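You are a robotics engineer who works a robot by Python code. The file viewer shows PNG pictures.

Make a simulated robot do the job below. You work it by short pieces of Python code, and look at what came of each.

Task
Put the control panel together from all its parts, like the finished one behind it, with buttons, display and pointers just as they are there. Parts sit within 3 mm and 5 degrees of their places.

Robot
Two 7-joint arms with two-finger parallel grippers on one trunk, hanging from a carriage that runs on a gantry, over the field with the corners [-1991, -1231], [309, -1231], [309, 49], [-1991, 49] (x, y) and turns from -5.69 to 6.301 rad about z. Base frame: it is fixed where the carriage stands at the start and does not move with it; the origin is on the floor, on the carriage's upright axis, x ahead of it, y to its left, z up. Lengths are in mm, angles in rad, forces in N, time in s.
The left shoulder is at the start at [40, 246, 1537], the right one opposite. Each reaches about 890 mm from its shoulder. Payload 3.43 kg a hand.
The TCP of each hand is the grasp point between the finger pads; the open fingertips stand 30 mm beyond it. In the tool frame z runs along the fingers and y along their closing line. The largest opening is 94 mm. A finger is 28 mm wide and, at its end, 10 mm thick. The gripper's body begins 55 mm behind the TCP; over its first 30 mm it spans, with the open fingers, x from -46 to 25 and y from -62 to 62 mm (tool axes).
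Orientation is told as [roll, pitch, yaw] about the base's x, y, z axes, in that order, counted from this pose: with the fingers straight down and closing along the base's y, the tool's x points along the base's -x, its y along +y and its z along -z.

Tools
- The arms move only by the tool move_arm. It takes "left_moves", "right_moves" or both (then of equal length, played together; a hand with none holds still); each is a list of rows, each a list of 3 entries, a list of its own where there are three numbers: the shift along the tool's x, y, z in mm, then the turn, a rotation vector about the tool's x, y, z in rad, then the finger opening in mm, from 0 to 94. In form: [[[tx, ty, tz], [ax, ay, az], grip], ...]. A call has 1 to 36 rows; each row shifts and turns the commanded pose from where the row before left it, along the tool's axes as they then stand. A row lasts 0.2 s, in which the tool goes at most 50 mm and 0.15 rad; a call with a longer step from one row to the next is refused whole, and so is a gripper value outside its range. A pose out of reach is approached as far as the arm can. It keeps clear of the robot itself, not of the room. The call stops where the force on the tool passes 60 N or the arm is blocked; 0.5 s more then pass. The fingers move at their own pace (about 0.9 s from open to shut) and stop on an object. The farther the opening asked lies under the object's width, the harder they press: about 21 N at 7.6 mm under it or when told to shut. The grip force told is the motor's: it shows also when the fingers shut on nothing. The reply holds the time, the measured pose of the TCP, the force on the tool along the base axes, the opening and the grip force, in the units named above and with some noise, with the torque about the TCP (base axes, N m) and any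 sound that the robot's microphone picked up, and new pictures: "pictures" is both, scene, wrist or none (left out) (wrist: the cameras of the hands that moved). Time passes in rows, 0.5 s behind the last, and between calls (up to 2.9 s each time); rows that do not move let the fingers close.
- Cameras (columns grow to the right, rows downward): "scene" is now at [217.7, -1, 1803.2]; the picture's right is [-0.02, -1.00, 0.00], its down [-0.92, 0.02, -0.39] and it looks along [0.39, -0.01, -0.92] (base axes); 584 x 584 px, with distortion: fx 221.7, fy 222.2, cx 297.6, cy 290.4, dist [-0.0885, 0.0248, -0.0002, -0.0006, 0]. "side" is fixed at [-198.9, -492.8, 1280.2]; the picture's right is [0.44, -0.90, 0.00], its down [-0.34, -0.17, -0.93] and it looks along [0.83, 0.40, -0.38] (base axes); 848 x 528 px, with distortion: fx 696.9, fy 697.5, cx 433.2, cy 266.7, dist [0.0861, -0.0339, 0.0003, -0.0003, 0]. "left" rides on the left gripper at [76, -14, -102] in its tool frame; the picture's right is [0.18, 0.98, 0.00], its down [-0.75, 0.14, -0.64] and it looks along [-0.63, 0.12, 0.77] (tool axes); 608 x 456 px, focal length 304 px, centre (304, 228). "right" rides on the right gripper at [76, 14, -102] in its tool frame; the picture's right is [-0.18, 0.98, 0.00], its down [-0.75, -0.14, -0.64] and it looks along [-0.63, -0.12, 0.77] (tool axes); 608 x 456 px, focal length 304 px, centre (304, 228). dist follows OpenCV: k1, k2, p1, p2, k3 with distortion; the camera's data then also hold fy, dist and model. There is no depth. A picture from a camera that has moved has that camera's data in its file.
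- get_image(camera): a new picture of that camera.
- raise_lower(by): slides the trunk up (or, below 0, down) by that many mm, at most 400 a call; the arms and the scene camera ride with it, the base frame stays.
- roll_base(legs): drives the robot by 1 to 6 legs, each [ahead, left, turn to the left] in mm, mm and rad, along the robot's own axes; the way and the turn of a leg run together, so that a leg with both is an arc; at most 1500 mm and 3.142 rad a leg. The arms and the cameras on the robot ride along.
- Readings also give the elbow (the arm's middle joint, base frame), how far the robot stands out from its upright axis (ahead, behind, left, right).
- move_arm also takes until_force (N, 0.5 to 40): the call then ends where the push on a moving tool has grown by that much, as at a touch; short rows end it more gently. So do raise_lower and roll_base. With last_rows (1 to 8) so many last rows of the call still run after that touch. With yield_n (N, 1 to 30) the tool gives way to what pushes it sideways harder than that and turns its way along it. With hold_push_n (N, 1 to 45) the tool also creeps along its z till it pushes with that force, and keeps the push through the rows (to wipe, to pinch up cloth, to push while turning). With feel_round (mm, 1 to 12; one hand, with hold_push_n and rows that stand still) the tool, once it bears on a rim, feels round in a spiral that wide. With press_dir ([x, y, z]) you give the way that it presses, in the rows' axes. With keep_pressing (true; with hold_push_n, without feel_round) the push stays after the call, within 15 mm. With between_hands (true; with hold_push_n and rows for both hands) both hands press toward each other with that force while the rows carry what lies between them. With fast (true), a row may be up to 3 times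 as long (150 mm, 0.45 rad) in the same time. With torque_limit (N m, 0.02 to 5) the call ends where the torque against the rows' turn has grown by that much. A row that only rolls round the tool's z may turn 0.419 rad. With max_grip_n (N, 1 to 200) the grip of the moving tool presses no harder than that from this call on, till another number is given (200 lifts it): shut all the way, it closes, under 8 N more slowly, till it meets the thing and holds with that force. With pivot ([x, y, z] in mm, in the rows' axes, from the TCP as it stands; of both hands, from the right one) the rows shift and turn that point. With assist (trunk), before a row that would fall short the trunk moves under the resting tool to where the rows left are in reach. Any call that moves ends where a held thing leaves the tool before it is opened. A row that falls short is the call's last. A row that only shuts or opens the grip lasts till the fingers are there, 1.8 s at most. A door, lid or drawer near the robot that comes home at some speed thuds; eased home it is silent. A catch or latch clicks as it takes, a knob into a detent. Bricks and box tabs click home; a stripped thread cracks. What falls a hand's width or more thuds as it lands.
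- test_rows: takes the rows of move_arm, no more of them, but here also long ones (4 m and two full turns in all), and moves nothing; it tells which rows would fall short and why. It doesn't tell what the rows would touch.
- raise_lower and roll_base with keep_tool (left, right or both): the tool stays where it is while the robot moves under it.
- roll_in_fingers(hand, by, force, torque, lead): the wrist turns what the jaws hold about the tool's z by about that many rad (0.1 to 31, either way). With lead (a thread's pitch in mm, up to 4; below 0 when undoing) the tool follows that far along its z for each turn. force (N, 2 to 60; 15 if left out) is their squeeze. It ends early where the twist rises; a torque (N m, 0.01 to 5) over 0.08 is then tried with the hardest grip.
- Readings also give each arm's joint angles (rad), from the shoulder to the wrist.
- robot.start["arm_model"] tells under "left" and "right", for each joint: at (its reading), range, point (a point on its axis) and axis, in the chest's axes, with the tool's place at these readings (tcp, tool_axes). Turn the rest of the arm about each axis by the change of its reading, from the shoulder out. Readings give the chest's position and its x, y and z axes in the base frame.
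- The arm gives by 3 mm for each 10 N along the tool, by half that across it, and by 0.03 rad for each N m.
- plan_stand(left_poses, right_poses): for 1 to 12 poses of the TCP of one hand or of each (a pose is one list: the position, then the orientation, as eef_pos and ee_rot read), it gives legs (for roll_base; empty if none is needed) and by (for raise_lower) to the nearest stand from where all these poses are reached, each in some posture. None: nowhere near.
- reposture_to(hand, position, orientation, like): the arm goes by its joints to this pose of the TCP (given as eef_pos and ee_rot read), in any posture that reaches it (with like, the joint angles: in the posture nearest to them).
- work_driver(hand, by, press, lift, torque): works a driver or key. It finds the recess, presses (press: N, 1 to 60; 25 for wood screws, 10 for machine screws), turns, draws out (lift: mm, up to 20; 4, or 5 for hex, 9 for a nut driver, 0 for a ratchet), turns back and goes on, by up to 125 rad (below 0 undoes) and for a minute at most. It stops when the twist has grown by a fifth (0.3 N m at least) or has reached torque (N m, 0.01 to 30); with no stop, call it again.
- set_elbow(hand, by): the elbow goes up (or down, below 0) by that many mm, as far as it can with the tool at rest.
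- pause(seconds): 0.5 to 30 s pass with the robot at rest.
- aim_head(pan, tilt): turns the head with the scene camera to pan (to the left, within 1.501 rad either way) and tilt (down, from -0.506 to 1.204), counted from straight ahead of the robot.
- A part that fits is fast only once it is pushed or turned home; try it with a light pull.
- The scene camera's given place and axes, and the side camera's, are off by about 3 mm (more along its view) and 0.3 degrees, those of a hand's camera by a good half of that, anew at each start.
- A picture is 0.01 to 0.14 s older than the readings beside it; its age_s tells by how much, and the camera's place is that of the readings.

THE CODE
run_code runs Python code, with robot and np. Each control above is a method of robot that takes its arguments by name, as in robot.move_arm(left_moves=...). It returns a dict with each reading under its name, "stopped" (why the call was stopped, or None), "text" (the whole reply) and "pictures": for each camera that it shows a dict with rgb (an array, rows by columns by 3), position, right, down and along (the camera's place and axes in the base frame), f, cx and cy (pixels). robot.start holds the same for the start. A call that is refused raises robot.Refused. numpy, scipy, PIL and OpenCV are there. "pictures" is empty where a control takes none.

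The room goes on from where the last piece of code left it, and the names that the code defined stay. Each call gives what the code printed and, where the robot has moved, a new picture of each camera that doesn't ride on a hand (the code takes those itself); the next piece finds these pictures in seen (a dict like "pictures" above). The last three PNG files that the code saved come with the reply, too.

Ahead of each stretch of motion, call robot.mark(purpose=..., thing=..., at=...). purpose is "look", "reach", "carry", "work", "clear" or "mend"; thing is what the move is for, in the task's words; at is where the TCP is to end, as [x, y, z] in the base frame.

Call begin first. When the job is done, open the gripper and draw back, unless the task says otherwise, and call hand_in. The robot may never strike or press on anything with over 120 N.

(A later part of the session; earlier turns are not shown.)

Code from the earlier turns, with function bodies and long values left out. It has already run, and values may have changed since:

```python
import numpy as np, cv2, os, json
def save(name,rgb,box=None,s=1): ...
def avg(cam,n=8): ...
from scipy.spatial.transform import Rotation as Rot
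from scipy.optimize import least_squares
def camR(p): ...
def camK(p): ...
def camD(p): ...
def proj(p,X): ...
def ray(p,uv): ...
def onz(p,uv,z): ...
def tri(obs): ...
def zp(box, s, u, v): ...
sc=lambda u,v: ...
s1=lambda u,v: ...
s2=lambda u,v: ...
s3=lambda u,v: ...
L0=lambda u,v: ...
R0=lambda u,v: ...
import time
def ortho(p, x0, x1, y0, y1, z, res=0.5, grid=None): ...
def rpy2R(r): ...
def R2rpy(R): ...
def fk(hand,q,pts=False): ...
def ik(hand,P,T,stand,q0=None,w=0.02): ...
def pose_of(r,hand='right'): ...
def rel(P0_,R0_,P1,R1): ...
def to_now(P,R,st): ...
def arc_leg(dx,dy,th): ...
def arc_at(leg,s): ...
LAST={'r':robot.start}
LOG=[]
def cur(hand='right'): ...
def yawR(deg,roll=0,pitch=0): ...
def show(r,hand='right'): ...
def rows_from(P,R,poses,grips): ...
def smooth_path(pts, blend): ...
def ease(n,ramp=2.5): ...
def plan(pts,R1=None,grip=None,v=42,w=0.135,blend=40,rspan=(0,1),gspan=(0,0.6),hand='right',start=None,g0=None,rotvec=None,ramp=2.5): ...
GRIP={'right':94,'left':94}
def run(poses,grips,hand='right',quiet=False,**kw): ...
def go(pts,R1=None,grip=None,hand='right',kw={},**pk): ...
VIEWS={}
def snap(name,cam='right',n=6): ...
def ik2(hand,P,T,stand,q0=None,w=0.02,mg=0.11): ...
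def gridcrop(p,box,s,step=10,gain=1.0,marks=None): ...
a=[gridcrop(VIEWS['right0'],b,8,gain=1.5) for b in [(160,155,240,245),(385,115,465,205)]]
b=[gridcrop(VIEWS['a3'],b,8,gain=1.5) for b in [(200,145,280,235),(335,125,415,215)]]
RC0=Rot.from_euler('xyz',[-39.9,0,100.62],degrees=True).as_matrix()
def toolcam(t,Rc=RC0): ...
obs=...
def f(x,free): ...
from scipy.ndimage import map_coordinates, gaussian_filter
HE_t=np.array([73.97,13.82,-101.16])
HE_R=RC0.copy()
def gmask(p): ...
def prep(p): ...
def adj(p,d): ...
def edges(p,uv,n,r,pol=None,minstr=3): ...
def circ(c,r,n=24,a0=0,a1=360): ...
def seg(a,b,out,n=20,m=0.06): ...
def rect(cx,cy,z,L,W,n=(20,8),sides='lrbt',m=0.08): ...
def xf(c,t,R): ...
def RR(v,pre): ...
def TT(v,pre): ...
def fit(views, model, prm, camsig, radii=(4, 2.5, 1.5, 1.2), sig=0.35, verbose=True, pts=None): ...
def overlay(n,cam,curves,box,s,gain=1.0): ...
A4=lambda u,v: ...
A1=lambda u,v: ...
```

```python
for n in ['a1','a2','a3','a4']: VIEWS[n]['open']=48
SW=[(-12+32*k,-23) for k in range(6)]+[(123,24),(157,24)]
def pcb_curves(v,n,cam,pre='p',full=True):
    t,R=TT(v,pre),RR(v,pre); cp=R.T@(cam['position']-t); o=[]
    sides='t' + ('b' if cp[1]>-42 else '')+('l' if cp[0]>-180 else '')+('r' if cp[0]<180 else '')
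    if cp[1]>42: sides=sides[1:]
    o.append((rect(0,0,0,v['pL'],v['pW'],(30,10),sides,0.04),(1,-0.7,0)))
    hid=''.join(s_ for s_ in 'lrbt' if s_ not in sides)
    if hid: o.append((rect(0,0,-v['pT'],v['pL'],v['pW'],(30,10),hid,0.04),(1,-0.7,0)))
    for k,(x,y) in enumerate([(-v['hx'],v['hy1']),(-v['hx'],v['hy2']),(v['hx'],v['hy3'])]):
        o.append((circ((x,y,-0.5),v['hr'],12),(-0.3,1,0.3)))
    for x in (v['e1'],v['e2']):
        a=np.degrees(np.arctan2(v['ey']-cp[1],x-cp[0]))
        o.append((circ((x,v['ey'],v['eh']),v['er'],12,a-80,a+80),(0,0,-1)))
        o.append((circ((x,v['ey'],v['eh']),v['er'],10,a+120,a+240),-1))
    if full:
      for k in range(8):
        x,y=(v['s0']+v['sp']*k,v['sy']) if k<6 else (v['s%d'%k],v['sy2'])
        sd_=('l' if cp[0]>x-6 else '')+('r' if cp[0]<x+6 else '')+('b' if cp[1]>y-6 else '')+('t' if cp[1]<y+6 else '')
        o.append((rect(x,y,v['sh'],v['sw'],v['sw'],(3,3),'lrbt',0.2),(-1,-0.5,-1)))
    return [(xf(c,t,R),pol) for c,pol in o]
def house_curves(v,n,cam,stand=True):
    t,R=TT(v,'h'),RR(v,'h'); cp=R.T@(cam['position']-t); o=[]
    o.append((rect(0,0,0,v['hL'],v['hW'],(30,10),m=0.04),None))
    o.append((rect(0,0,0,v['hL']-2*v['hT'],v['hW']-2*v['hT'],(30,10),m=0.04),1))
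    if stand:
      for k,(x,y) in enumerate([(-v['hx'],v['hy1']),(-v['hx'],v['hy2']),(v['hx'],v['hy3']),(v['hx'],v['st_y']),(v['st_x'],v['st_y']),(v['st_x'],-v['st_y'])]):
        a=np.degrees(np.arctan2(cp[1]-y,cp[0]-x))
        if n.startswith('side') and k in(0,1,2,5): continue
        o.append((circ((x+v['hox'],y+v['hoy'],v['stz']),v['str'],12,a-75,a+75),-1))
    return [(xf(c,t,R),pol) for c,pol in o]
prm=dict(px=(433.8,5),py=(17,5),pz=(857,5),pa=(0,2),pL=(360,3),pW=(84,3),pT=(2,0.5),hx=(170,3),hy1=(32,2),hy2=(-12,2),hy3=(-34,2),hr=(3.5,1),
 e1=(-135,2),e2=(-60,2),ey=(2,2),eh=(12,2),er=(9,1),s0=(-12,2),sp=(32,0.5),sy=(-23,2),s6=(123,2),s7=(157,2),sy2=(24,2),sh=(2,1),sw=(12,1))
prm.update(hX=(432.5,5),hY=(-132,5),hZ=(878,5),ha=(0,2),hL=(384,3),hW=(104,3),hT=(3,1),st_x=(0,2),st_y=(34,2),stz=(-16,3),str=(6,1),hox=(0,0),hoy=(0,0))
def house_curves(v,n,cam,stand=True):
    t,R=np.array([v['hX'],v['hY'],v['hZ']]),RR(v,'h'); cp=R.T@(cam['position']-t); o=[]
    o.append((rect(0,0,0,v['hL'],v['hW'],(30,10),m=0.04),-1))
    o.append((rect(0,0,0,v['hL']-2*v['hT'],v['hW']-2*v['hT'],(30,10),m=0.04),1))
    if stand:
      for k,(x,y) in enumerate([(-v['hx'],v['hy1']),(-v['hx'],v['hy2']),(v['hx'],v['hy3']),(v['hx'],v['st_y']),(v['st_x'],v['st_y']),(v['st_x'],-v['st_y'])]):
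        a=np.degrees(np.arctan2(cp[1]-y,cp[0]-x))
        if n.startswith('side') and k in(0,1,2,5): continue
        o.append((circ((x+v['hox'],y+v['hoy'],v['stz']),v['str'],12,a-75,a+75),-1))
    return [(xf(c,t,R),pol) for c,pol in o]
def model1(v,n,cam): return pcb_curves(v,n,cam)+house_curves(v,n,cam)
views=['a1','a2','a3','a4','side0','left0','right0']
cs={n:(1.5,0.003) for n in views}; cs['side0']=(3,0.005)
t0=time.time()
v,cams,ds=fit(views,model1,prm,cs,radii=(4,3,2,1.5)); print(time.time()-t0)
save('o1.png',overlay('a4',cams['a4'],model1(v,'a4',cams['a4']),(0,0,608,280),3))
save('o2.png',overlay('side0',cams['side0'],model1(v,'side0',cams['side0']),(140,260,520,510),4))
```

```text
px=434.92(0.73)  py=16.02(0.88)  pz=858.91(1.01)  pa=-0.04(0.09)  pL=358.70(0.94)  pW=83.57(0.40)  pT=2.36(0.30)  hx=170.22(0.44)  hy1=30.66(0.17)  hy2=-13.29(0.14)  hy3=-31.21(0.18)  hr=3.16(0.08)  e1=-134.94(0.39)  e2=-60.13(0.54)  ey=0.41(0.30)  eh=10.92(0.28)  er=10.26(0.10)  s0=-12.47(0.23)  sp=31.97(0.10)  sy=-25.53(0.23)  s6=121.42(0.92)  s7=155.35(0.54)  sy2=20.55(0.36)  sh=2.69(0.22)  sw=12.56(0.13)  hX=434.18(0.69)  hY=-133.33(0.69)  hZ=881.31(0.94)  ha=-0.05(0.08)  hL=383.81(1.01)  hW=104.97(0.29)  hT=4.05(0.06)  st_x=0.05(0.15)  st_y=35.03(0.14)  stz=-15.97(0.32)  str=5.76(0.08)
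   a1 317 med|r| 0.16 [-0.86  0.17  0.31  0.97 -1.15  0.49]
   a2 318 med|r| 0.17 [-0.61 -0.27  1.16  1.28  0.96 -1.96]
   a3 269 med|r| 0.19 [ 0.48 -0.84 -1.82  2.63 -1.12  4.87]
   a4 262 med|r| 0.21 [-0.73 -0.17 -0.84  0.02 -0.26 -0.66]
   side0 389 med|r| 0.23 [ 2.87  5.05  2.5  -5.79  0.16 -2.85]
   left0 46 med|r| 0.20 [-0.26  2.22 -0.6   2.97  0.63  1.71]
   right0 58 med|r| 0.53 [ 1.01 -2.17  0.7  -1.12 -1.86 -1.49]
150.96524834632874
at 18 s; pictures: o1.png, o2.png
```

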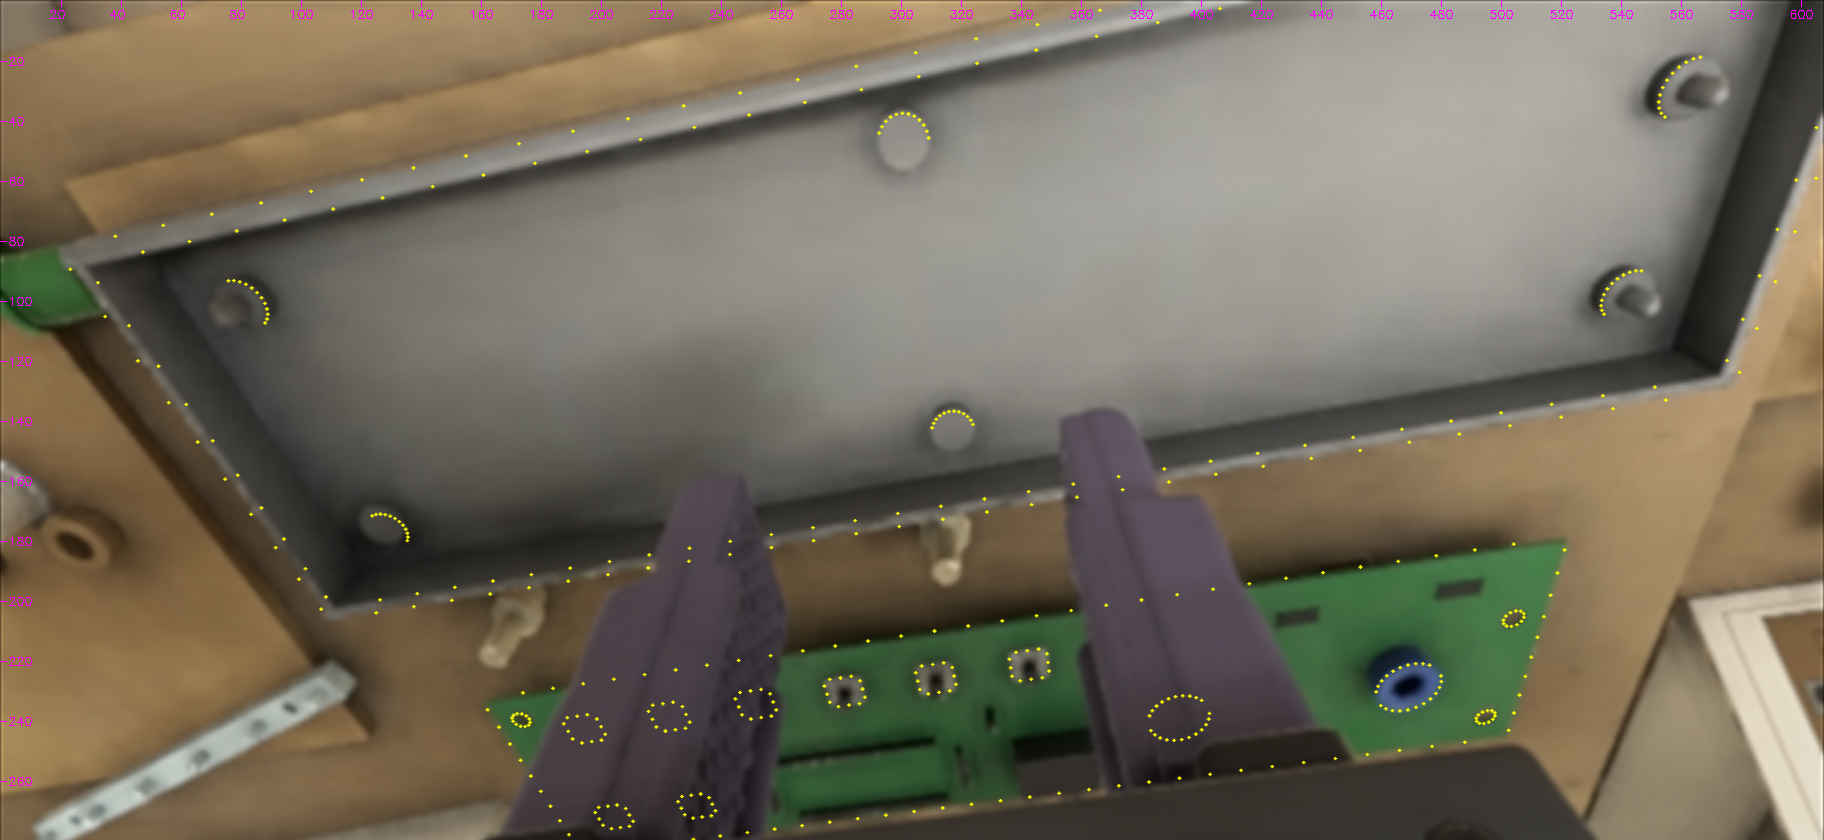

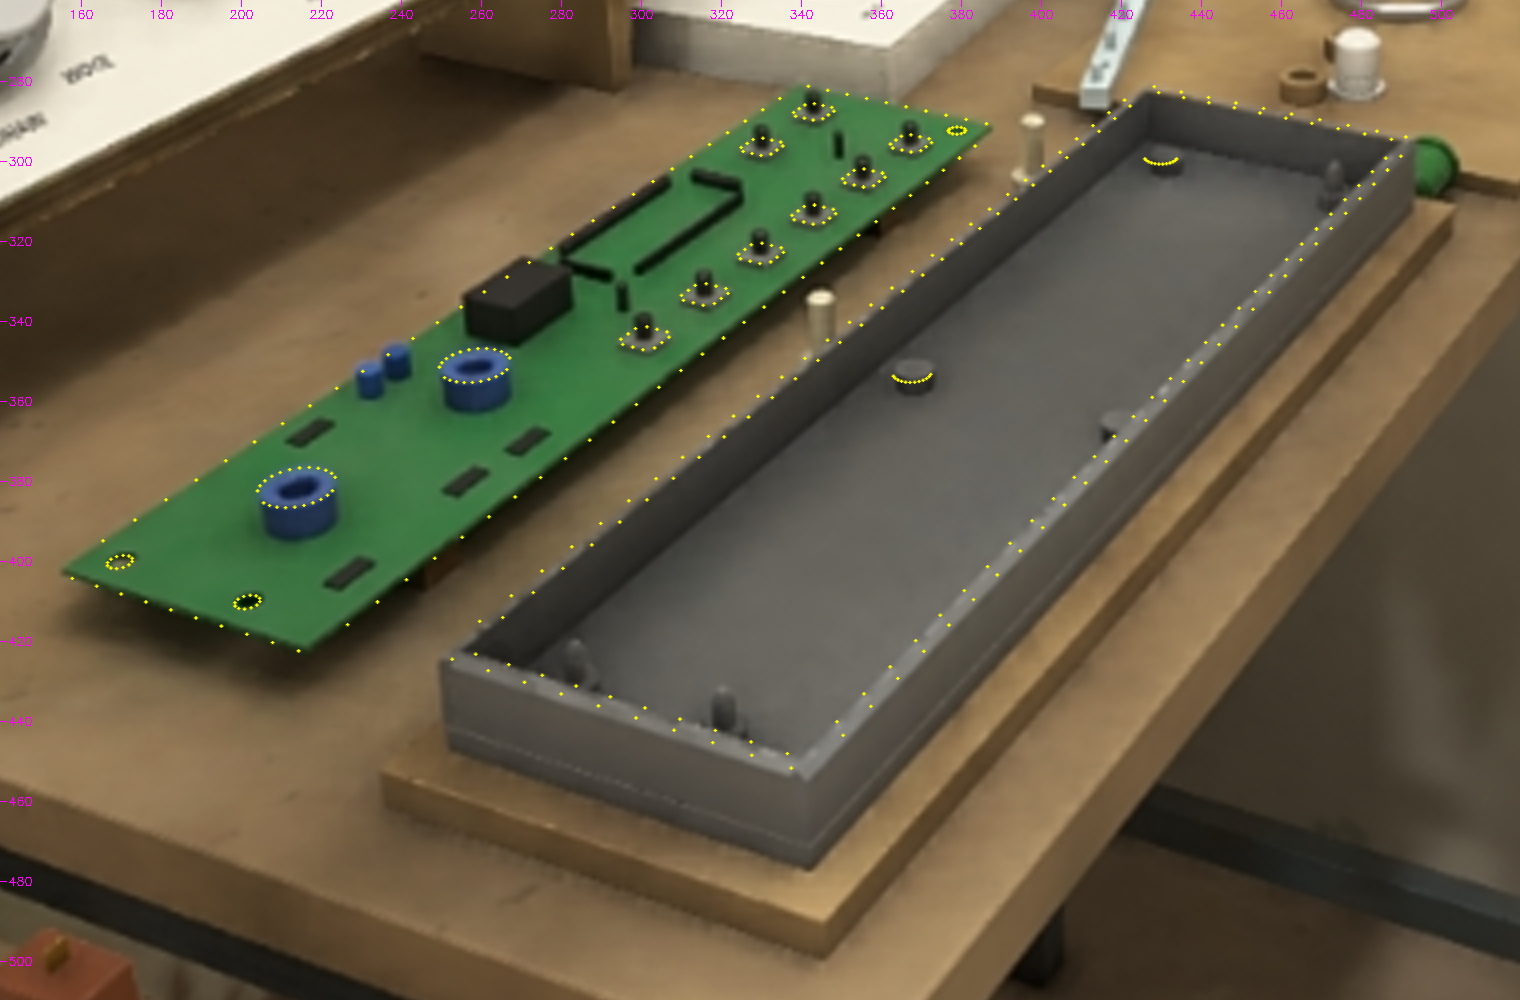

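```python
def fastproj(cam,X):
    c=(X-cam['position'])@np.array([cam['right'],cam['down'],cam['along']]).T
    x=c[:,0]/c[:,2]; y=c[:,1]/c[:,2]
    if 'dist' in cam:
        k1,k2,p1,p2,k3=cam['dist']; r2=x*x+y*y; g=1+k1*r2+k2*r2**2
        x,y=x*g+2*p1*x*y+p2*(r2+2*x*x), y*g+p1*(r2+2*y*y)+2*p2*x*y
    return np.c_[cam['f']*x+cam['cx'],cam.get('fy',cam['f'])*y+cam['cy']]
def fit(views,model,prm,camsig,radii=(4,2.5,1.5,1.2),sig=0.35,verbose=True,pts=None,init=None,store=False):
    names=[k for k in prm if prm[k][1]>0]; v={k:prm[k][0] for k in prm}; nn_=len(names)
    vs=[n for n in views if camsig.get(n)]
    x0=np.r_[[prm[k][0] for k in names],np.zeros(6*len(vs))].astype(float)
    sg=np.r_[[prm[k][1] for k in names],np.concatenate([np.array(camsig[n],float) if len(camsig[n])==6 else [camsig[n][0]]*3+[camsig[n][1]]*3 for n in vs]) if vs else []]
    x=x0.copy()
    if init:
        for i,k in enumerate(names): x[i]=init.get(k,x[i])
    for j,n in enumerate(vs):
        if 'd' in VIEWS[n]: x[nn_+6*j:nn_+6*j+6]=VIEWS[n]['d']
    def dof(n,x): return x[nn_+6*vs.index(n):][:6] if n in vs else VIEWS[n].get('d',np.zeros(6))
    def unpack(x):
        vv=dict(v); vv.update(zip(names,x[:nn_])); return vv,{n:adj(VIEWS[n],dof(n,x)) for n in views}
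    for r in list(radii)+[radii[-1]]:
        vv,cams=unpack(x); Js=[];Rs=[];Ss=[];cnt={}
        for n in views:
            cs_=model(vv,n,cams[n]); rows=[]
            X=np.vstack([c[0] for c,_ in cs_]) if cs_ else np.zeros((0,3))
            E=[np.zeros((0,2))];N=[np.zeros((0,2))];O=[np.zeros(0,bool)]
            for c,pol in cs_:
                uv=fastproj(cams[n],c[0]); t=fastproj(cams[n],c[0]+0.05*c[2])-uv; t/=np.linalg.norm(t,axis=1,keepdims=True)+1e-12
                nn=np.c_[-t[:,1],t[:,0]]; o=fastproj(cams[n],c[0]+0.05*c[1])-uv
                nn*=np.where((nn*o).sum(1)<0,-1,1)[:,None]
                e,ok=edges(VIEWS[n],uv,nn,r,pol); E.append(e);N.append(nn);O.append(ok)
            ok=np.concatenate(O); e=np.vstack(E)[ok]; nn=np.vstack(N)[ok]; sgm=np.full(len(e),sig/0.6)
            def getX(vv):
                cs2=model(vv,n,cams[n]); X=np.vstack([c[0] for c,_ in cs2]) if cs2 else np.zeros((0,3))
                if len(X)!=len(ok): return None
                X=X[ok]
                if pts:
                    for m_,Xp,uv_,s_ in pts(vv):
                        if m_==n: X=np.vstack([X,Xp,Xp])
                return X
            if pts:
                for m_,Xp,uv_,s_ in pts(vv):
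                    if m_==n: e=np.vstack([e,uv_,uv_]); nn=np.vstack([nn,[1,0],[0,1]]); sgm=np.r_[sgm,s_,s_]
            X=getX(vv); F=lambda cam,X:((fastproj(cam,X)-e)*nn).sum(1)
            r0=F(cams[n],X); J=np.zeros((len(r0),len(x)))
            for i,k in enumerate(names):
                v2=dict(vv); v2[k]+=1e-3; X2=getX(v2)
                if X2 is not None: J[:,i]=(F(cams[n],X2)-r0)/1e-3
            if n in vs:
                for i in range(6):
                    d=dof(n,x).copy(); h=1e-3 if i<3 else 1e-6; d[i]+=h
                    J[:,nn_+6*vs.index(n)+i]=(F(adj(VIEWS[n],d),X)-r0)/h
            Js.append(J);Rs.append(r0);Ss.append(sgm);cnt[n]=len(r0)
        J=np.vstack(Js)*sg; r0=np.concatenate(Rs); S_=np.concatenate(Ss); dx=np.zeros(len(x))
        for it in range(12):
            rr=r0+J@dx; k=max(sig,r*0.3) if it>1 else r
            w=1/(1+(rr/np.maximum(k,S_*0.6))**2)/S_**2
            Hh=(J*w[:,None]).T@J+np.eye(len(x)); dx=np.linalg.solve(Hh,-(J*w[:,None]).T@r0-(x-x0)/sg)
        x=x+dx*sg
    vv,cams=unpack(x); sd_=np.sqrt(np.diag(np.linalg.inv(Hh)))*sg; rr=r0+J@dx
    ds={n:dof(n,x).copy() for n in vs}
    if verbose:
        print('  '.join('%s=%.2f(%.2f)'%(k,vv[k],sd_[i]) for i,k in enumerate(names))); i=0
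        for n in views:
            o=rr[i:i+cnt[n]]; i+=cnt[n]
            print('  ',n,len(o),'med|r| %.2f'%np.median(np.abs(o)) if len(o) else '', ds[n]*[1,1,1,1e3,1e3,1e3] if n in vs else '')
    if store:
        for n in vs: VIEWS[n]['d']=ds[n]
    return vv,cams,ds
for n in ds: VIEWS[n]['d']=ds[n]
V1=v
robot.mark(purpose='reach',thing='circuit board',at=[418,36,893])
r=go([(420,25,975),(418,36,928)],yawR(90),grip=42,blend=60)
p=snap('b1'); P,R=cur(); print(R.T@(p['position']-P))
save('w.png',p['rgb'],None,2)
```

```text
t 19.8 P [416.5  35.8 927.7] rpy [-0.23  0.17 89.78] F [-0.6, 0.6, 0.5] M [-0.02, 0.03, 0.01] open 42.0 grip 0.0 stop None
   >> right joints allow a turn about the tool's z of: [2.443, -5.934]
   rows 7 err [-1.5 -0.2 -0.3] [-0.17 -0.23 -0.22] q [-0.182, 0.176, -0.73, 1.677, -0.033, -1.429, 0.51] chest z 1536.5
[  75.66   13.3  -102.73]
at 20 s; pictures: scene, side, w.png
```

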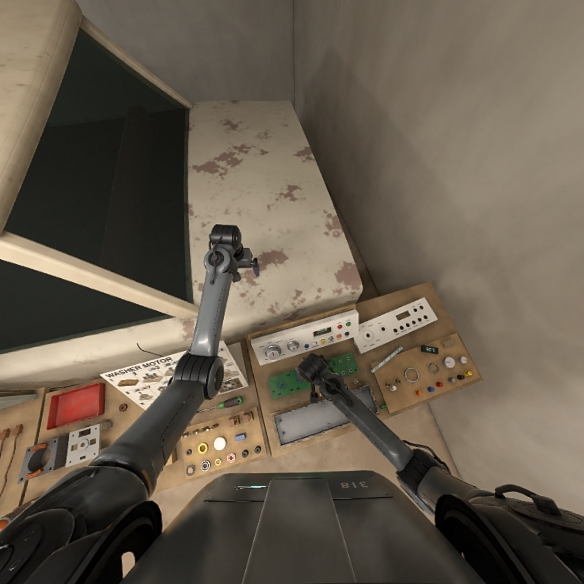

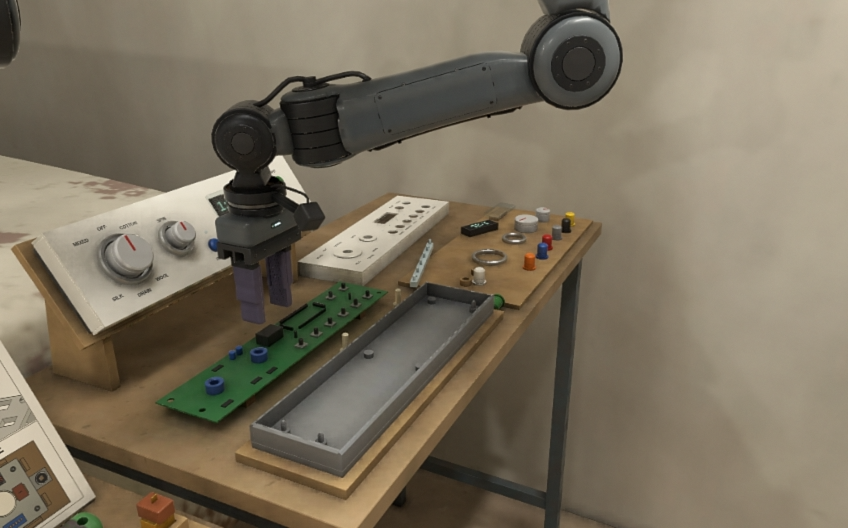

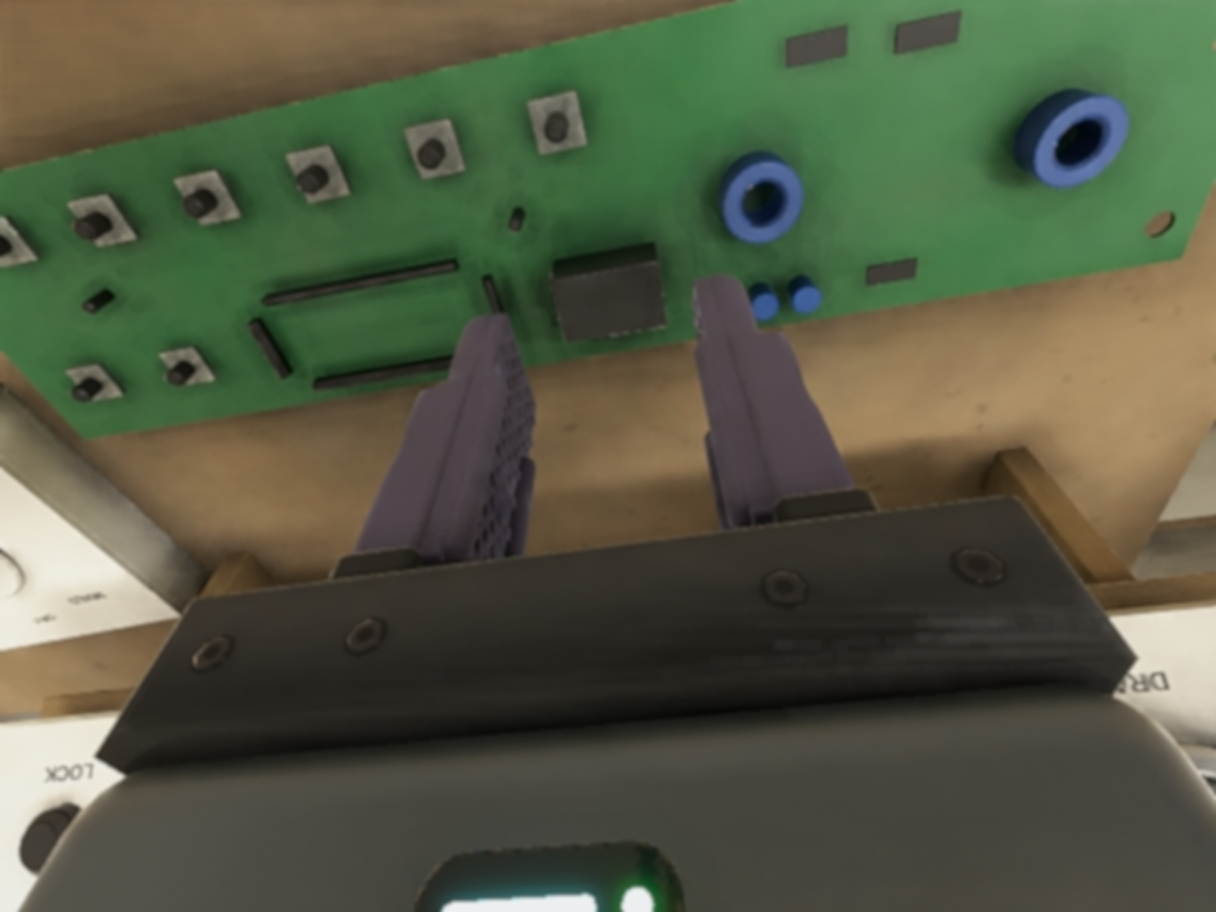

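```python
def cylsil(c,r,z0,z1,cp,n=5):
    # the two silhouette lines of an upright cylinder, seen from cp
    d=np.array([c[0]-cp[0],c[1]-cp[1]]); D=np.linalg.norm(d); d/=D; s_=min(r/D,0.99); o=[]
    for sg in(-1,1):
        nn=np.r_[-d*s_+sg*np.sqrt(1-s_*s_)*np.array([-d[1],d[0]]),0]
        b=np.array([c[0],c[1],0.])+r*nn
        o.append(seg(b+[0,0,z0],b+[0,0,z1],nn,n,0.0))
    return tuple(np.vstack(k) for k in zip(*o))
def pcb_more(v,n,cam,pre='p',box=True,rails=True,gp=True,stems=True):
    t,R=TT(v,pre),RR(v,pre); cp=R.T@(cam['position']-t); o=[]
    if box:
        far=('l' if cp[0]>v['bx']-15 else '')+('r' if cp[0]<v['bx']+15 else '')+('b' if cp[1]>v['by']-10 else '')+('t' if cp[1]<v['by']+10 else '')
        near=''.join(s for s in 'lrbt' if s not in far)
        o.append((rect(v['bx'],v['by'],v['bh'],v['bL'],v['bW'],(8,6),far,0.12),(-0.3,1,0)))
        if near: o.append((rect(v['bx'],v['by'],0,v['bL'],v['bW'],(8,6),near,0.12),(0,1,0)))
    if gp:
        for x in (v['g1'],v['g2']):
            o.append((cylsil((x,v['gy']),v['gr'],1,v['gh']-2,cp,4),(0,1,0)))
    if stems and not n.startswith('a'):
        for k in range(8):
            x,y=(v['s0']+v['sp']*k,v['sy']) if k<6 else (v['s%d'%k],v['sy2'])
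            o.append((cylsil((x,y),v['tr'],v['sh']+0.5,v['sh']+4,cp,3),1))
    for x in (v['e1'],v['e2']):
        o.append((circ((x,v['ey'],v['eh']),v['eri'],16),1))
    return [(xf(c,t,R),pol) for c,pol in o]
def house_curves(v,n,cam,stand=True):
    t,R=np.array([v['hX'],v['hY'],v['hZ']]),RR(v,'h'); cp=R.T@(cam['position']-t); o=[]
    far=('l' if cp[0]>-192 else '')+('r' if cp[0]<192 else '')+('b' if cp[1]>-52 else '')+('t' if cp[1]<52 else '')
    if not n.startswith('side'):
        o.append((rect(0,0,0,v['hL'],v['hW'],(30,10),far,m=0.04),(0.3,0,-1)))
        o.append((rect(0,0,0,v['hL']-2*v['hT'],v['hW']-2*v['hT'],(30,10),m=0.04),1))
    else:
        o.append((rect(0,0,0,v['hL'],v['hW'],(30,10),far,m=0.04),(1,0.3,-0.3)))
        o.append((rect(0,0,v['hB'],v['hL'],v['hW'],(30,10),'lb',m=0.04),(1,0.3,-0.6)))
    if stand:
      for k,(x,y) in enumerate([(-v['hx'],v['hy1']),(-v['hx'],v['hy2']),(v['hx'],v['hy3']),(v['hx'],v['st_y2']),(v['st_x'],v['st_y']),(v['st_x'],-v['st_y'])]):
        a=np.degrees(np.arctan2(cp[1]-y,cp[0]-x))
        if n.startswith('side') and k in(0,1,2,5): continue
        o.append((circ((x+v['hox'],y+v['hoy'],v['stz']),v['str'],12,a-75,a+75),-1))
    return [(xf(c,t,R),pol) for c,pol in o]
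prm.update(bx=(-16,2),by=(20,2),bh=(14,2),bL=(30,2),bW=(20,2),g1=(3,2),g2=(132,2),gy=(-4,2),gr=(1.5,0.5),gh=(12,0),tr=(3,0.5),eri=(4.8,1),hB=(-29,3),st_y2=(31,3),st_y=(35,2),
  hy1=(31,1),hy2=(-13,1),hy3=(-31,1),ey=(0,1),sy=(-26,1),sy2=(20,1),s6=(122,2),s7=(156,2),er=(10,1),pL=(360,1),hL=(384,1))
def model1(v,n,cam):
    return pcb_curves(v,n,cam)+pcb_more(v,n,cam)+(house_curves(v,n,cam) if n!='b1' else [])
views=['a1','a2','a3','a4','b1','side0','left0']
cs={n:(1.5,0.003) for n in views}; cs['side0']=(3,0.005)
t0=time.time()
v,cams,ds=fit(views,model1,prm,cs,radii=(4,3,2,1.5,1.2),init={k:V1[k] for k in V1 if k not in('st_y',)},store=True); print(time.time()-t0)
V1=v
def true_tcp(cam):
    Rc=np.array([cam['right'],cam['down'],cam['along']]).T; R=Rc@HE_R.T
    return cam['position']-R@HE_t, R
for n in views[:5]:
    Pt,Rt=true_tcp(cams[n]); P,R=VIEWS[n]['tcp']; print(n,Pt,Pt-P,np.degrees(R2rpy(Rt)),np.degrees(Rot.from_matrix(Rt@R.T).as_rotvec()))
save('o1.png',overlay('b1',cams['b1'],model1(v,'b1',cams['b1']),(0,0,608,240),3))
```

```text
px=435.08(0.70)  py=16.44(0.72)  pz=858.29(0.79)  pa=-0.04(0.08)  pL=359.71(0.59)  pW=83.46(0.19)  pT=2.91(0.20)  hx=170.66(0.28)  hy1=30.62(0.13)  hy2=-13.43(0.12)  hy3=-31.68(0.15)  hr=3.24(0.06)  e1=-135.50(0.24)  e2=-60.46(0.19)  ey=0.18(0.11)  eh=10.73(0.16)  er=10.03(0.05)  s0=-12.43(0.17)  sp=32.09(0.07)  sy=-25.95(0.09)  s6=121.89(0.30)  s7=156.03(0.31)  sy2=20.04(0.13)  sh=2.67(0.16)  sw=12.37(0.07)  hX=434.39(0.66)  hY=-133.59(0.65)  hZ=881.05(0.75)  ha=-0.04(0.07)  hL=382.70(0.66)  hW=103.29(0.22)  hT=3.10(0.07)  st_x=0.04(0.13)  st_y=35.28(0.11)  stz=-15.93(0.32)  str=5.81(0.07)  bx=-17.23(0.18)  by=18.30(0.19)  bh=14.41(0.39)  bL=29.32(0.24)  bW=18.75(0.35)  g1=3.68(0.19)  g2=132.16(0.69)  gy=-5.88(0.23)  gr=1.71(0.06)  tr=2.69(0.04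)  eri=5.12(0.06)  hB=-30.20(0.50)  st_y2=32.58(0.18)
   a1 358 med|r| 0.15 [-0.57 -0.36  0.6   0.98 -0.72  0.26]
   a2 356 med|r| 0.16 [-0.32 -0.94  1.36  1.77  1.36 -2.08]
   a3 293 med|r| 0.14 [ 0.82 -1.1  -1.46  1.43 -0.48  4.63]
   a4 285 med|r| 0.15 [-0.47 -0.47 -0.51 -0.96  0.18 -1.05]
   b1 290 med|r| 0.14 [ 0.58  0.04 -0.96 -0.05  0.7  -0.94]
   side0 455 med|r| 0.16 [-1.09  2.36  3.94 -5.13  0.   -3.54]
   left0 57 med|r| 0.21 [-0.04  2.43 -0.41  3.27  0.11  1.84]
17.87580180168152
a1 [ 438.46 -137.37 1088.26] [-0.34 -0.97  0.86] [-0.16 -0.14 89.9 ] [ 0.08 -0.05 -0.  ]
a2 [ 438.5  -136.73 1088.09] [ 0.7  -1.73 -0.01] [-0.16 -0.12 90.15] [ 0.06  0.07 -0.09]
a3 [ 440.05 -131.72 1001.05] [ 0.85 -1.22  0.75] [-0.21  0.07 90.12] [-0.01  0.02  0.23]
a4 [ 438.57 -131.74 1001.14] [ 0.57 -1.34  0.54] [-0.21  0.11 89.8 ] [0.06 0.02 0.02]
b1 [417.66  34.27 928.41] [ 1.16 -1.53  0.71] [-0.28  0.11 89.79] [ 0.06 -0.05  0.01]
at 20 s; pictures: o1.png
```

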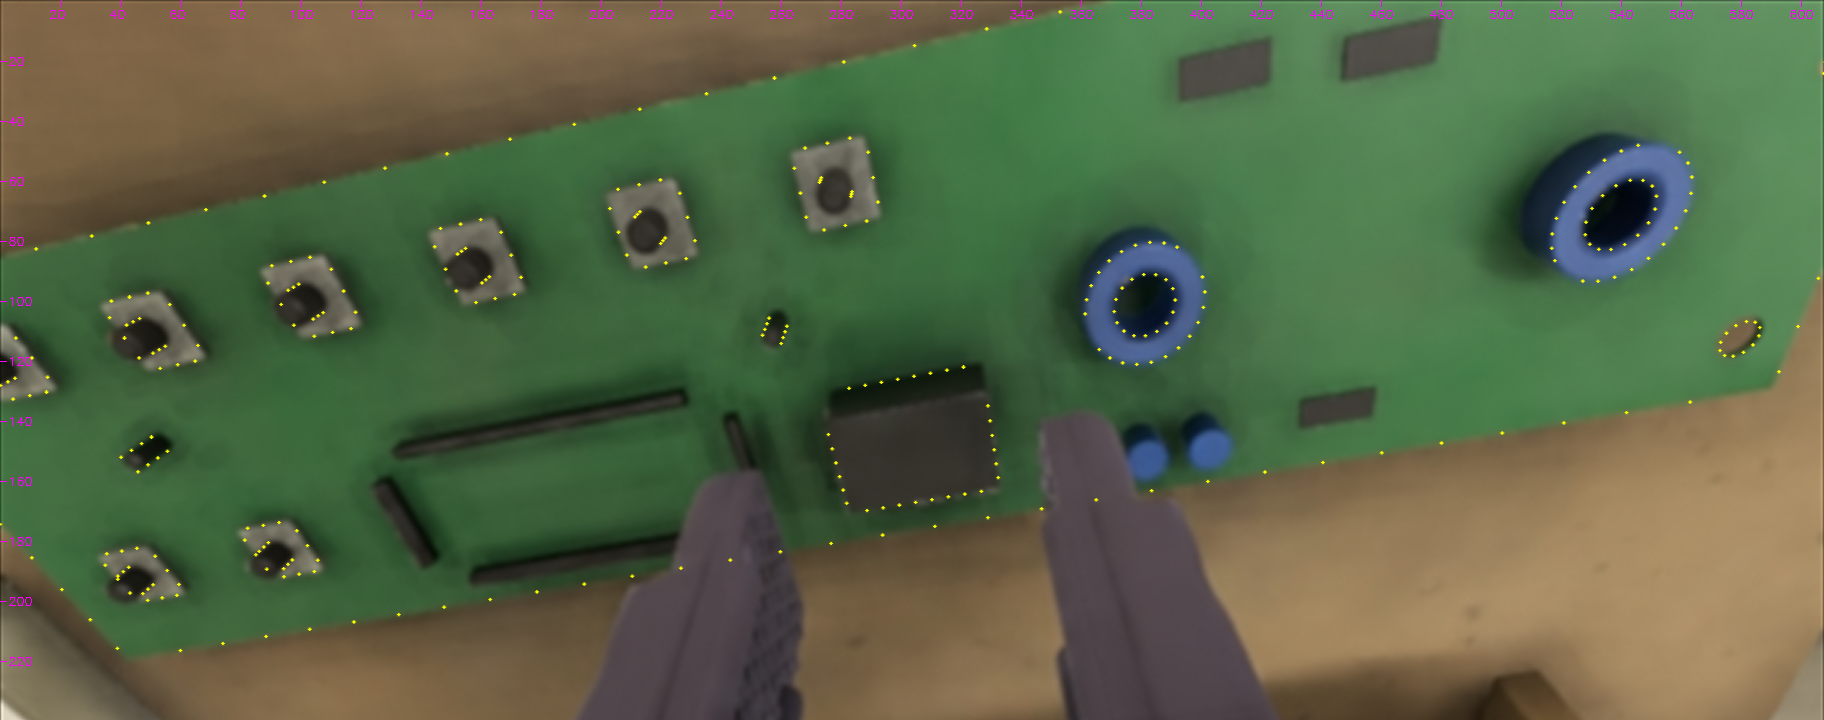

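```python
def retcp(p):
    P,R=p['tcp']; Rc=R@HE_R
    if 'given' not in p: p['given']={k:p[k] for k in('position','right','down','along')}
    p.update(position=P+R@HE_t,right=Rc[:,0],down=Rc[:,1],along=Rc[:,2]); p.pop('d',None)
def snap(name,cam='right',n=6):
    p=avg(cam,n); p['tcp']=cur(cam) if cam in('left','right') else None; p['cam']=cam
    p['open']=LAST['r'].get(cam+'_opening'); p['q']=LAST['r'].get(cam+'_joint angles')
    if cam=='right': retcp(p)
    if cam=='side' and 'd' in VIEWS['side0']: p['d']=VIEWS['side0']['d'].copy()
    VIEWS[name]=p; return p
for n in ['right0','a1','a2','a3','a4','b1']: retcp(VIEWS[n])
cs={n:(0.5,0.002) for n in views}; cs['side0']=(3,0.005); cs['left0']=(2,0.003)
v,cams,ds=fit(views,model1,prm,cs,radii=(2.5,1.5,1.2),init=V1,store=True); V1=v
bx=TT(v,'p')+RR(v,'p')@np.array([v['bx'],v['by'],0]); print(bx)
P,R=cur()
poses,grips=plan([(bx[0],bx[1]-1,v['pz']+33)],yawR(90),grip=38,v=20)
poses+= [poses[-1]]; grips+=[0]
r=run(poses,grips)
p=snap('b2'); save('w.png',p['rgb'],None,2)
```

```text
px=434.42(0.37)  py=17.85(0.41)  pz=857.43(0.47)  pa=-0.06(0.06)  pL=359.97(0.53)  pW=83.51(0.18)  pT=2.90(0.20)  hx=170.80(0.25)  hy1=30.65(0.13)  hy2=-13.42(0.12)  hy3=-31.67(0.15)  hr=3.24(0.06)  e1=-135.60(0.22)  e2=-60.49(0.18)  ey=0.20(0.11)  eh=10.75(0.15)  er=10.04(0.05)  s0=-12.41(0.16)  sp=32.11(0.06)  sy=-25.95(0.09)  s6=121.98(0.29)  s7=156.15(0.29)  sy2=20.07(0.13)  sh=2.68(0.16)  sw=12.38(0.07)  hX=433.73(0.33)  hY=-132.34(0.30)  hZ=880.40(0.45)  ha=-0.06(0.05)  hL=382.88(0.60)  hW=103.33(0.21)  hT=3.10(0.07)  st_x=0.04(0.12)  st_y=35.29(0.10)  stz=-16.04(0.32)  str=5.80(0.07)  bx=-17.21(0.17)  by=18.33(0.18)  bh=14.42(0.39)  bL=29.35(0.23)  bW=18.76(0.35)  g1=3.72(0.18)  g2=132.30(0.68)  gy=-5.86(0.23)  gr=1.72(0.06)  tr=2.69(0.04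)  eri=5.13(0.06)  hB=-30.46(0.50)  st_y2=32.63(0.18)
   a1 358 med|r| 0.16 [-0.52  0.17  0.24  1.15  0.55  0.21]
   a2 356 med|r| 0.15 [-0.02 -0.28 -0.39 -0.02  1.15 -1.88]
   a3 293 med|r| 0.14 [ 0.27 -0.09  0.15  0.11 -0.26  3.46]
   a4 286 med|r| 0.15 [-0.07 -0.08 -0.03  0.47  0.41 -0.04]
   b1 290 med|r| 0.14 [ 0.41 -0.07 -0.04  0.02 -0.73 -0.18]
   side0 454 med|r| 0.15 [-2.27  3.19  3.72 -5.08  0.32 -3.5 ]
   left0 57 med|r| 0.18 [-0.49  4.02 -0.93  3.13  0.51  1.72]
[417.22  36.2  857.43]
t 21.3 P [419.   34.7 890.5] rpy [-0.06 -0.29 90.47] F [0.1, -0.1, 0.1] M [0.02, 0.13, 0.0] open 29.6 grip 20.9 stop None
   >> right joints allow a turn about the tool's z of: [1.92, -5.76]
   rows 3 err [ 1.78 -0.5   0.07] [ 0.29 -0.06  0.47] q [-0.164, 0.164, -0.735, 1.552, -0.031, -1.314, 0.501] chest z 1536.4
at 21 s; pictures: scene, side, w.png
```

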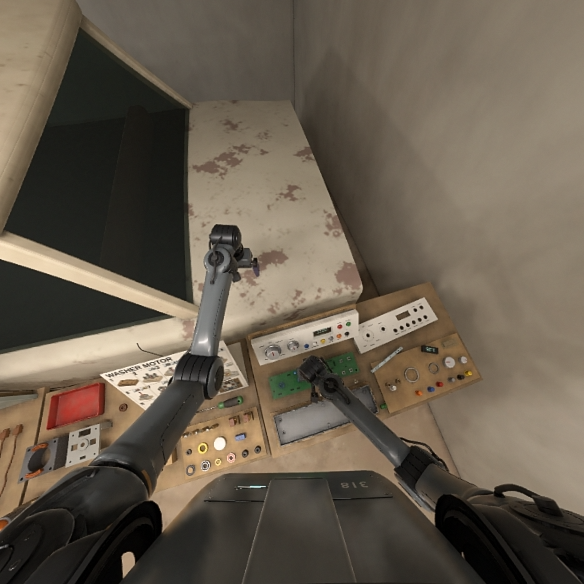

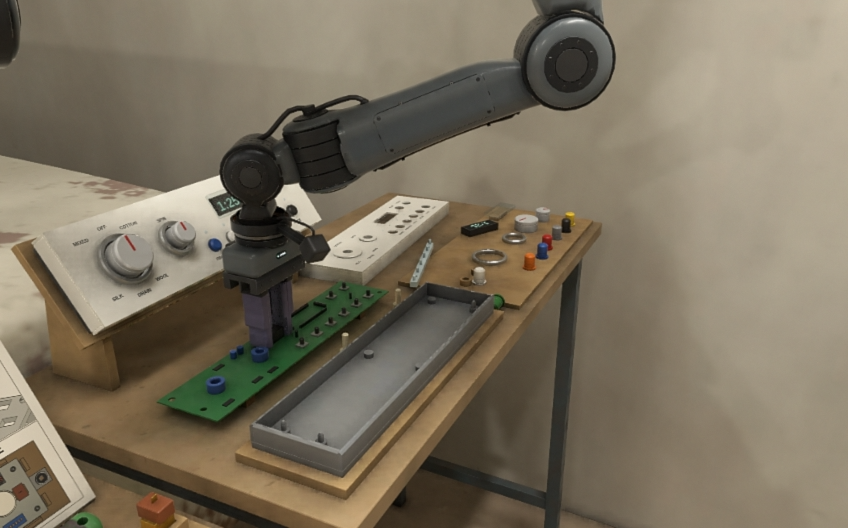

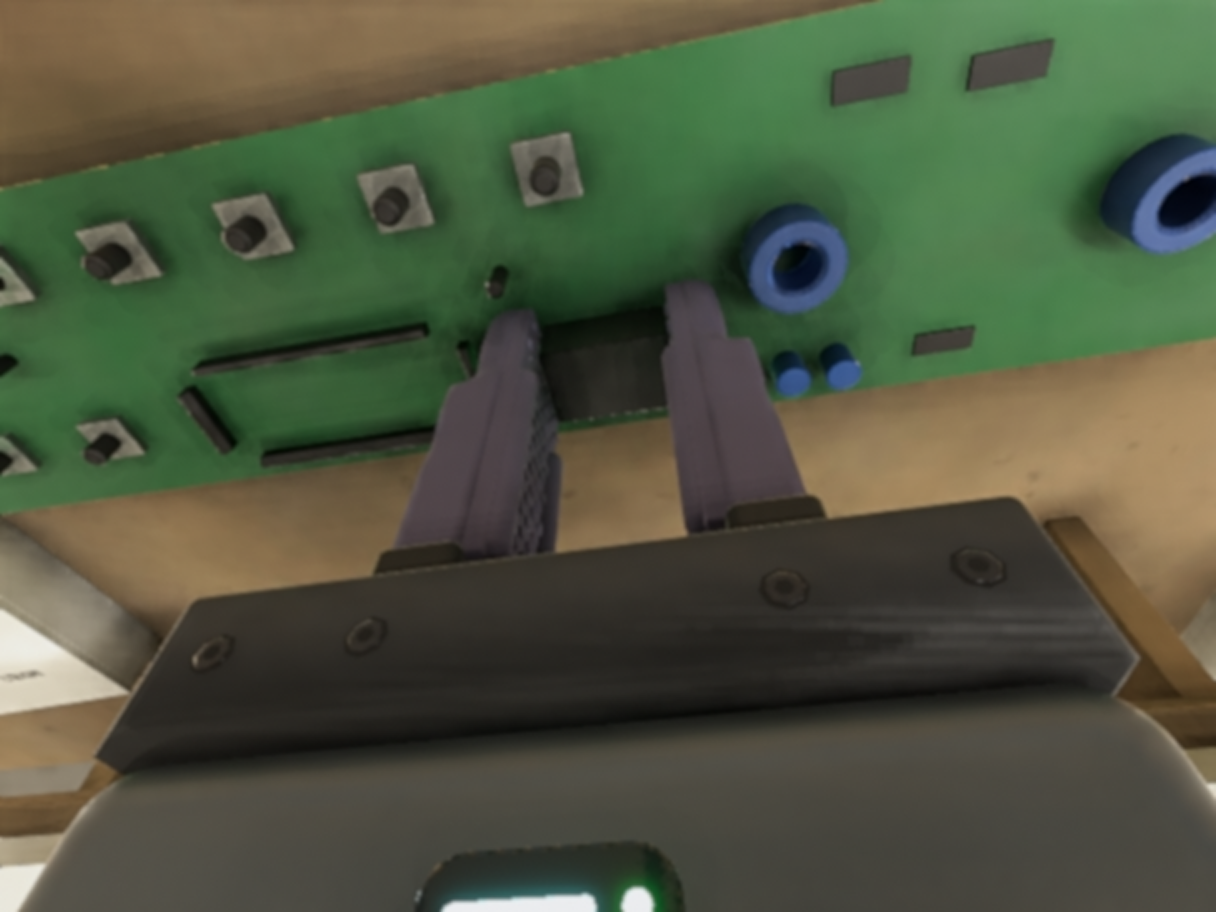

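```python
P,R=cur()
CMD={'right':(P+[-0.68,0.4,0.05],Rot.from_rotvec(np.radians([-0.14,0.12,-0.24])).as_matrix()@R)}
def run(poses,grips,hand='right',quiet=False,ref='cmd',**kw):
    P,R=CMD[hand] if ref=='cmd' else cur(hand)
    rows=rows_from(P,R,poses,grips); assert len(rows)<=36,len(rows)
    Pc,Rc=CMD[hand]
    r=robot.move_arm(**{hand+'_moves':rows},**kw)
    for t,a,g in rows: Pc=Pc+Rc@np.array(t); Rc=Rc@Rot.from_rotvec(a).as_matrix()
    CMD[hand]=(Pc,Rc)
    LAST['r']=r; GRIP[hand]=grips[-1]; LOG.append((poses[-1],(Pc,Rc),{k:v for k,v in r.items() if k!='pictures'}))
    if not quiet:
        show(r,hand); Pm,Rm=pose_of(r,hand)
        print('   rows',len(rows),'to target',Pm-poses[-1][0],np.degrees(Rot.from_matrix(Rm@poses[-1][1].T).as_rotvec()),'to cmd',Pm-Pc,np.degrees(Rot.from_matrix(Rm@Rc.T).as_rotvec()),'q',np.array(r[hand+'_joint angles']).round(3).tolist(),'chest z',r['chest position'][2])
    return r
def go(pts,R1=None,grip=None,hand='right',ref='cmd',kw={},then=None,**pk):
    poses,grips=plan(pts,R1,grip,hand=hand,start=CMD[hand] if ref=='cmd' else cur(hand),**pk)
    if then is not None: poses.append(poses[-1]); grips.append(then)
    return run(poses,grips,hand,ref=ref,**kw)
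def show(r,hand='right'):
    P,R=pose_of(r,hand)
    print('t',r['time'],'P',P,'rpy',np.degrees(r[hand+'_ee_rot']),'F',r[hand+'_ft_force'],'M',r[hand+'_moment'],'open',r[hand+'_opening'],'grip',r[hand+'_grasp_force'],'stop',r['stopped'])
    known=('time','left_','right_','trunk','robot x','stands','chest','head','right joints allow')
    for l in r['text'].split('\n'):
        if not l.startswith(known): print('   >>',l)
def fixed(v,**free):
    o={k:(x,0) for k,x in v.items()}
    for k,s in free.items(): o[k]=(v.get(k,0),s) if np.isscalar(s) else s
    return o
def m_pcb(v,n,cam): return pcb_curves(v,n,cam)+pcb_more(v,n,cam,box=False)
v,cams,ds=fit(['b2'],m_pcb,fixed(V1,px=3,py=3,pz=2,pa=2,prx=1,pry=1),{},radii=(5,3,2,1.2))
P,R=cur(); Rh=R.T@RR(v,'p'); th=R.T@(TT(v,'p')-P); print('in hand',th,np.degrees(Rot.from_matrix(yawR(90)@Rh).as_euler('xyz')))
Rt=Rot.from_euler('z',V1['ha'],degrees=True).as_matrix()@Rh.T
Pt=np.array([V1['hX'],V1['hY'],V1['hZ']+V1['stz']+2])-Rt@th
print('seat pose',Pt,np.degrees(R2rpy(Rt)))
```

```text
px=436.42(0.04)  py=18.25(0.04)  pz=858.10(0.07)  pa=0.06(0.03)  prx=-0.18(0.11)  pry=-0.07(0.04)
   b2 205 med|r| 0.21 
in hand [ 16.76 -17.25  32.33] [-0.47 -0.02 -0.41]
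seat pose [ 416.38 -115.95  898.82] [ 0.02 -0.47 90.35]
at 21 s; pictures: none, as the robot has not moved
```

```python
robot.mark(purpose='carry',thing='circuit board',at=Pt.round(1).tolist())
P,R=CMD['right']
r=go([(P[0],P[1],945),(Pt[0],Pt[1],945),(Pt[0],Pt[1],Pt[2]+15)],Rt,v=28,blend=25)
p=snap('b3'); sd=snap('b3s','side')
save('w.png',p['rgb'],None,2); save('o1.png',gridcrop(sd,(230,250,520,490),5))
```

```text
t 23.7 P [ 416.6 -114.6  913.7] rpy [ 0.   -0.4  90.47] F [0.1, -0.2, -1.8] M [0.02, 0.02, 0.03] open 29.6 grip 21.0 stop None
   rows 10 to target [ 0.22  1.35 -0.12] [-0.07 -0.02  0.12] to cmd [ 0.22  1.35 -0.12] [-0.07 -0.02  0.12] q [-0.312, 0.497, -1.047, 1.861, 0.15, -1.274, 0.695] chest z 1536.4
at 24 s; pictures: scene, side, w.png, o1.png
```

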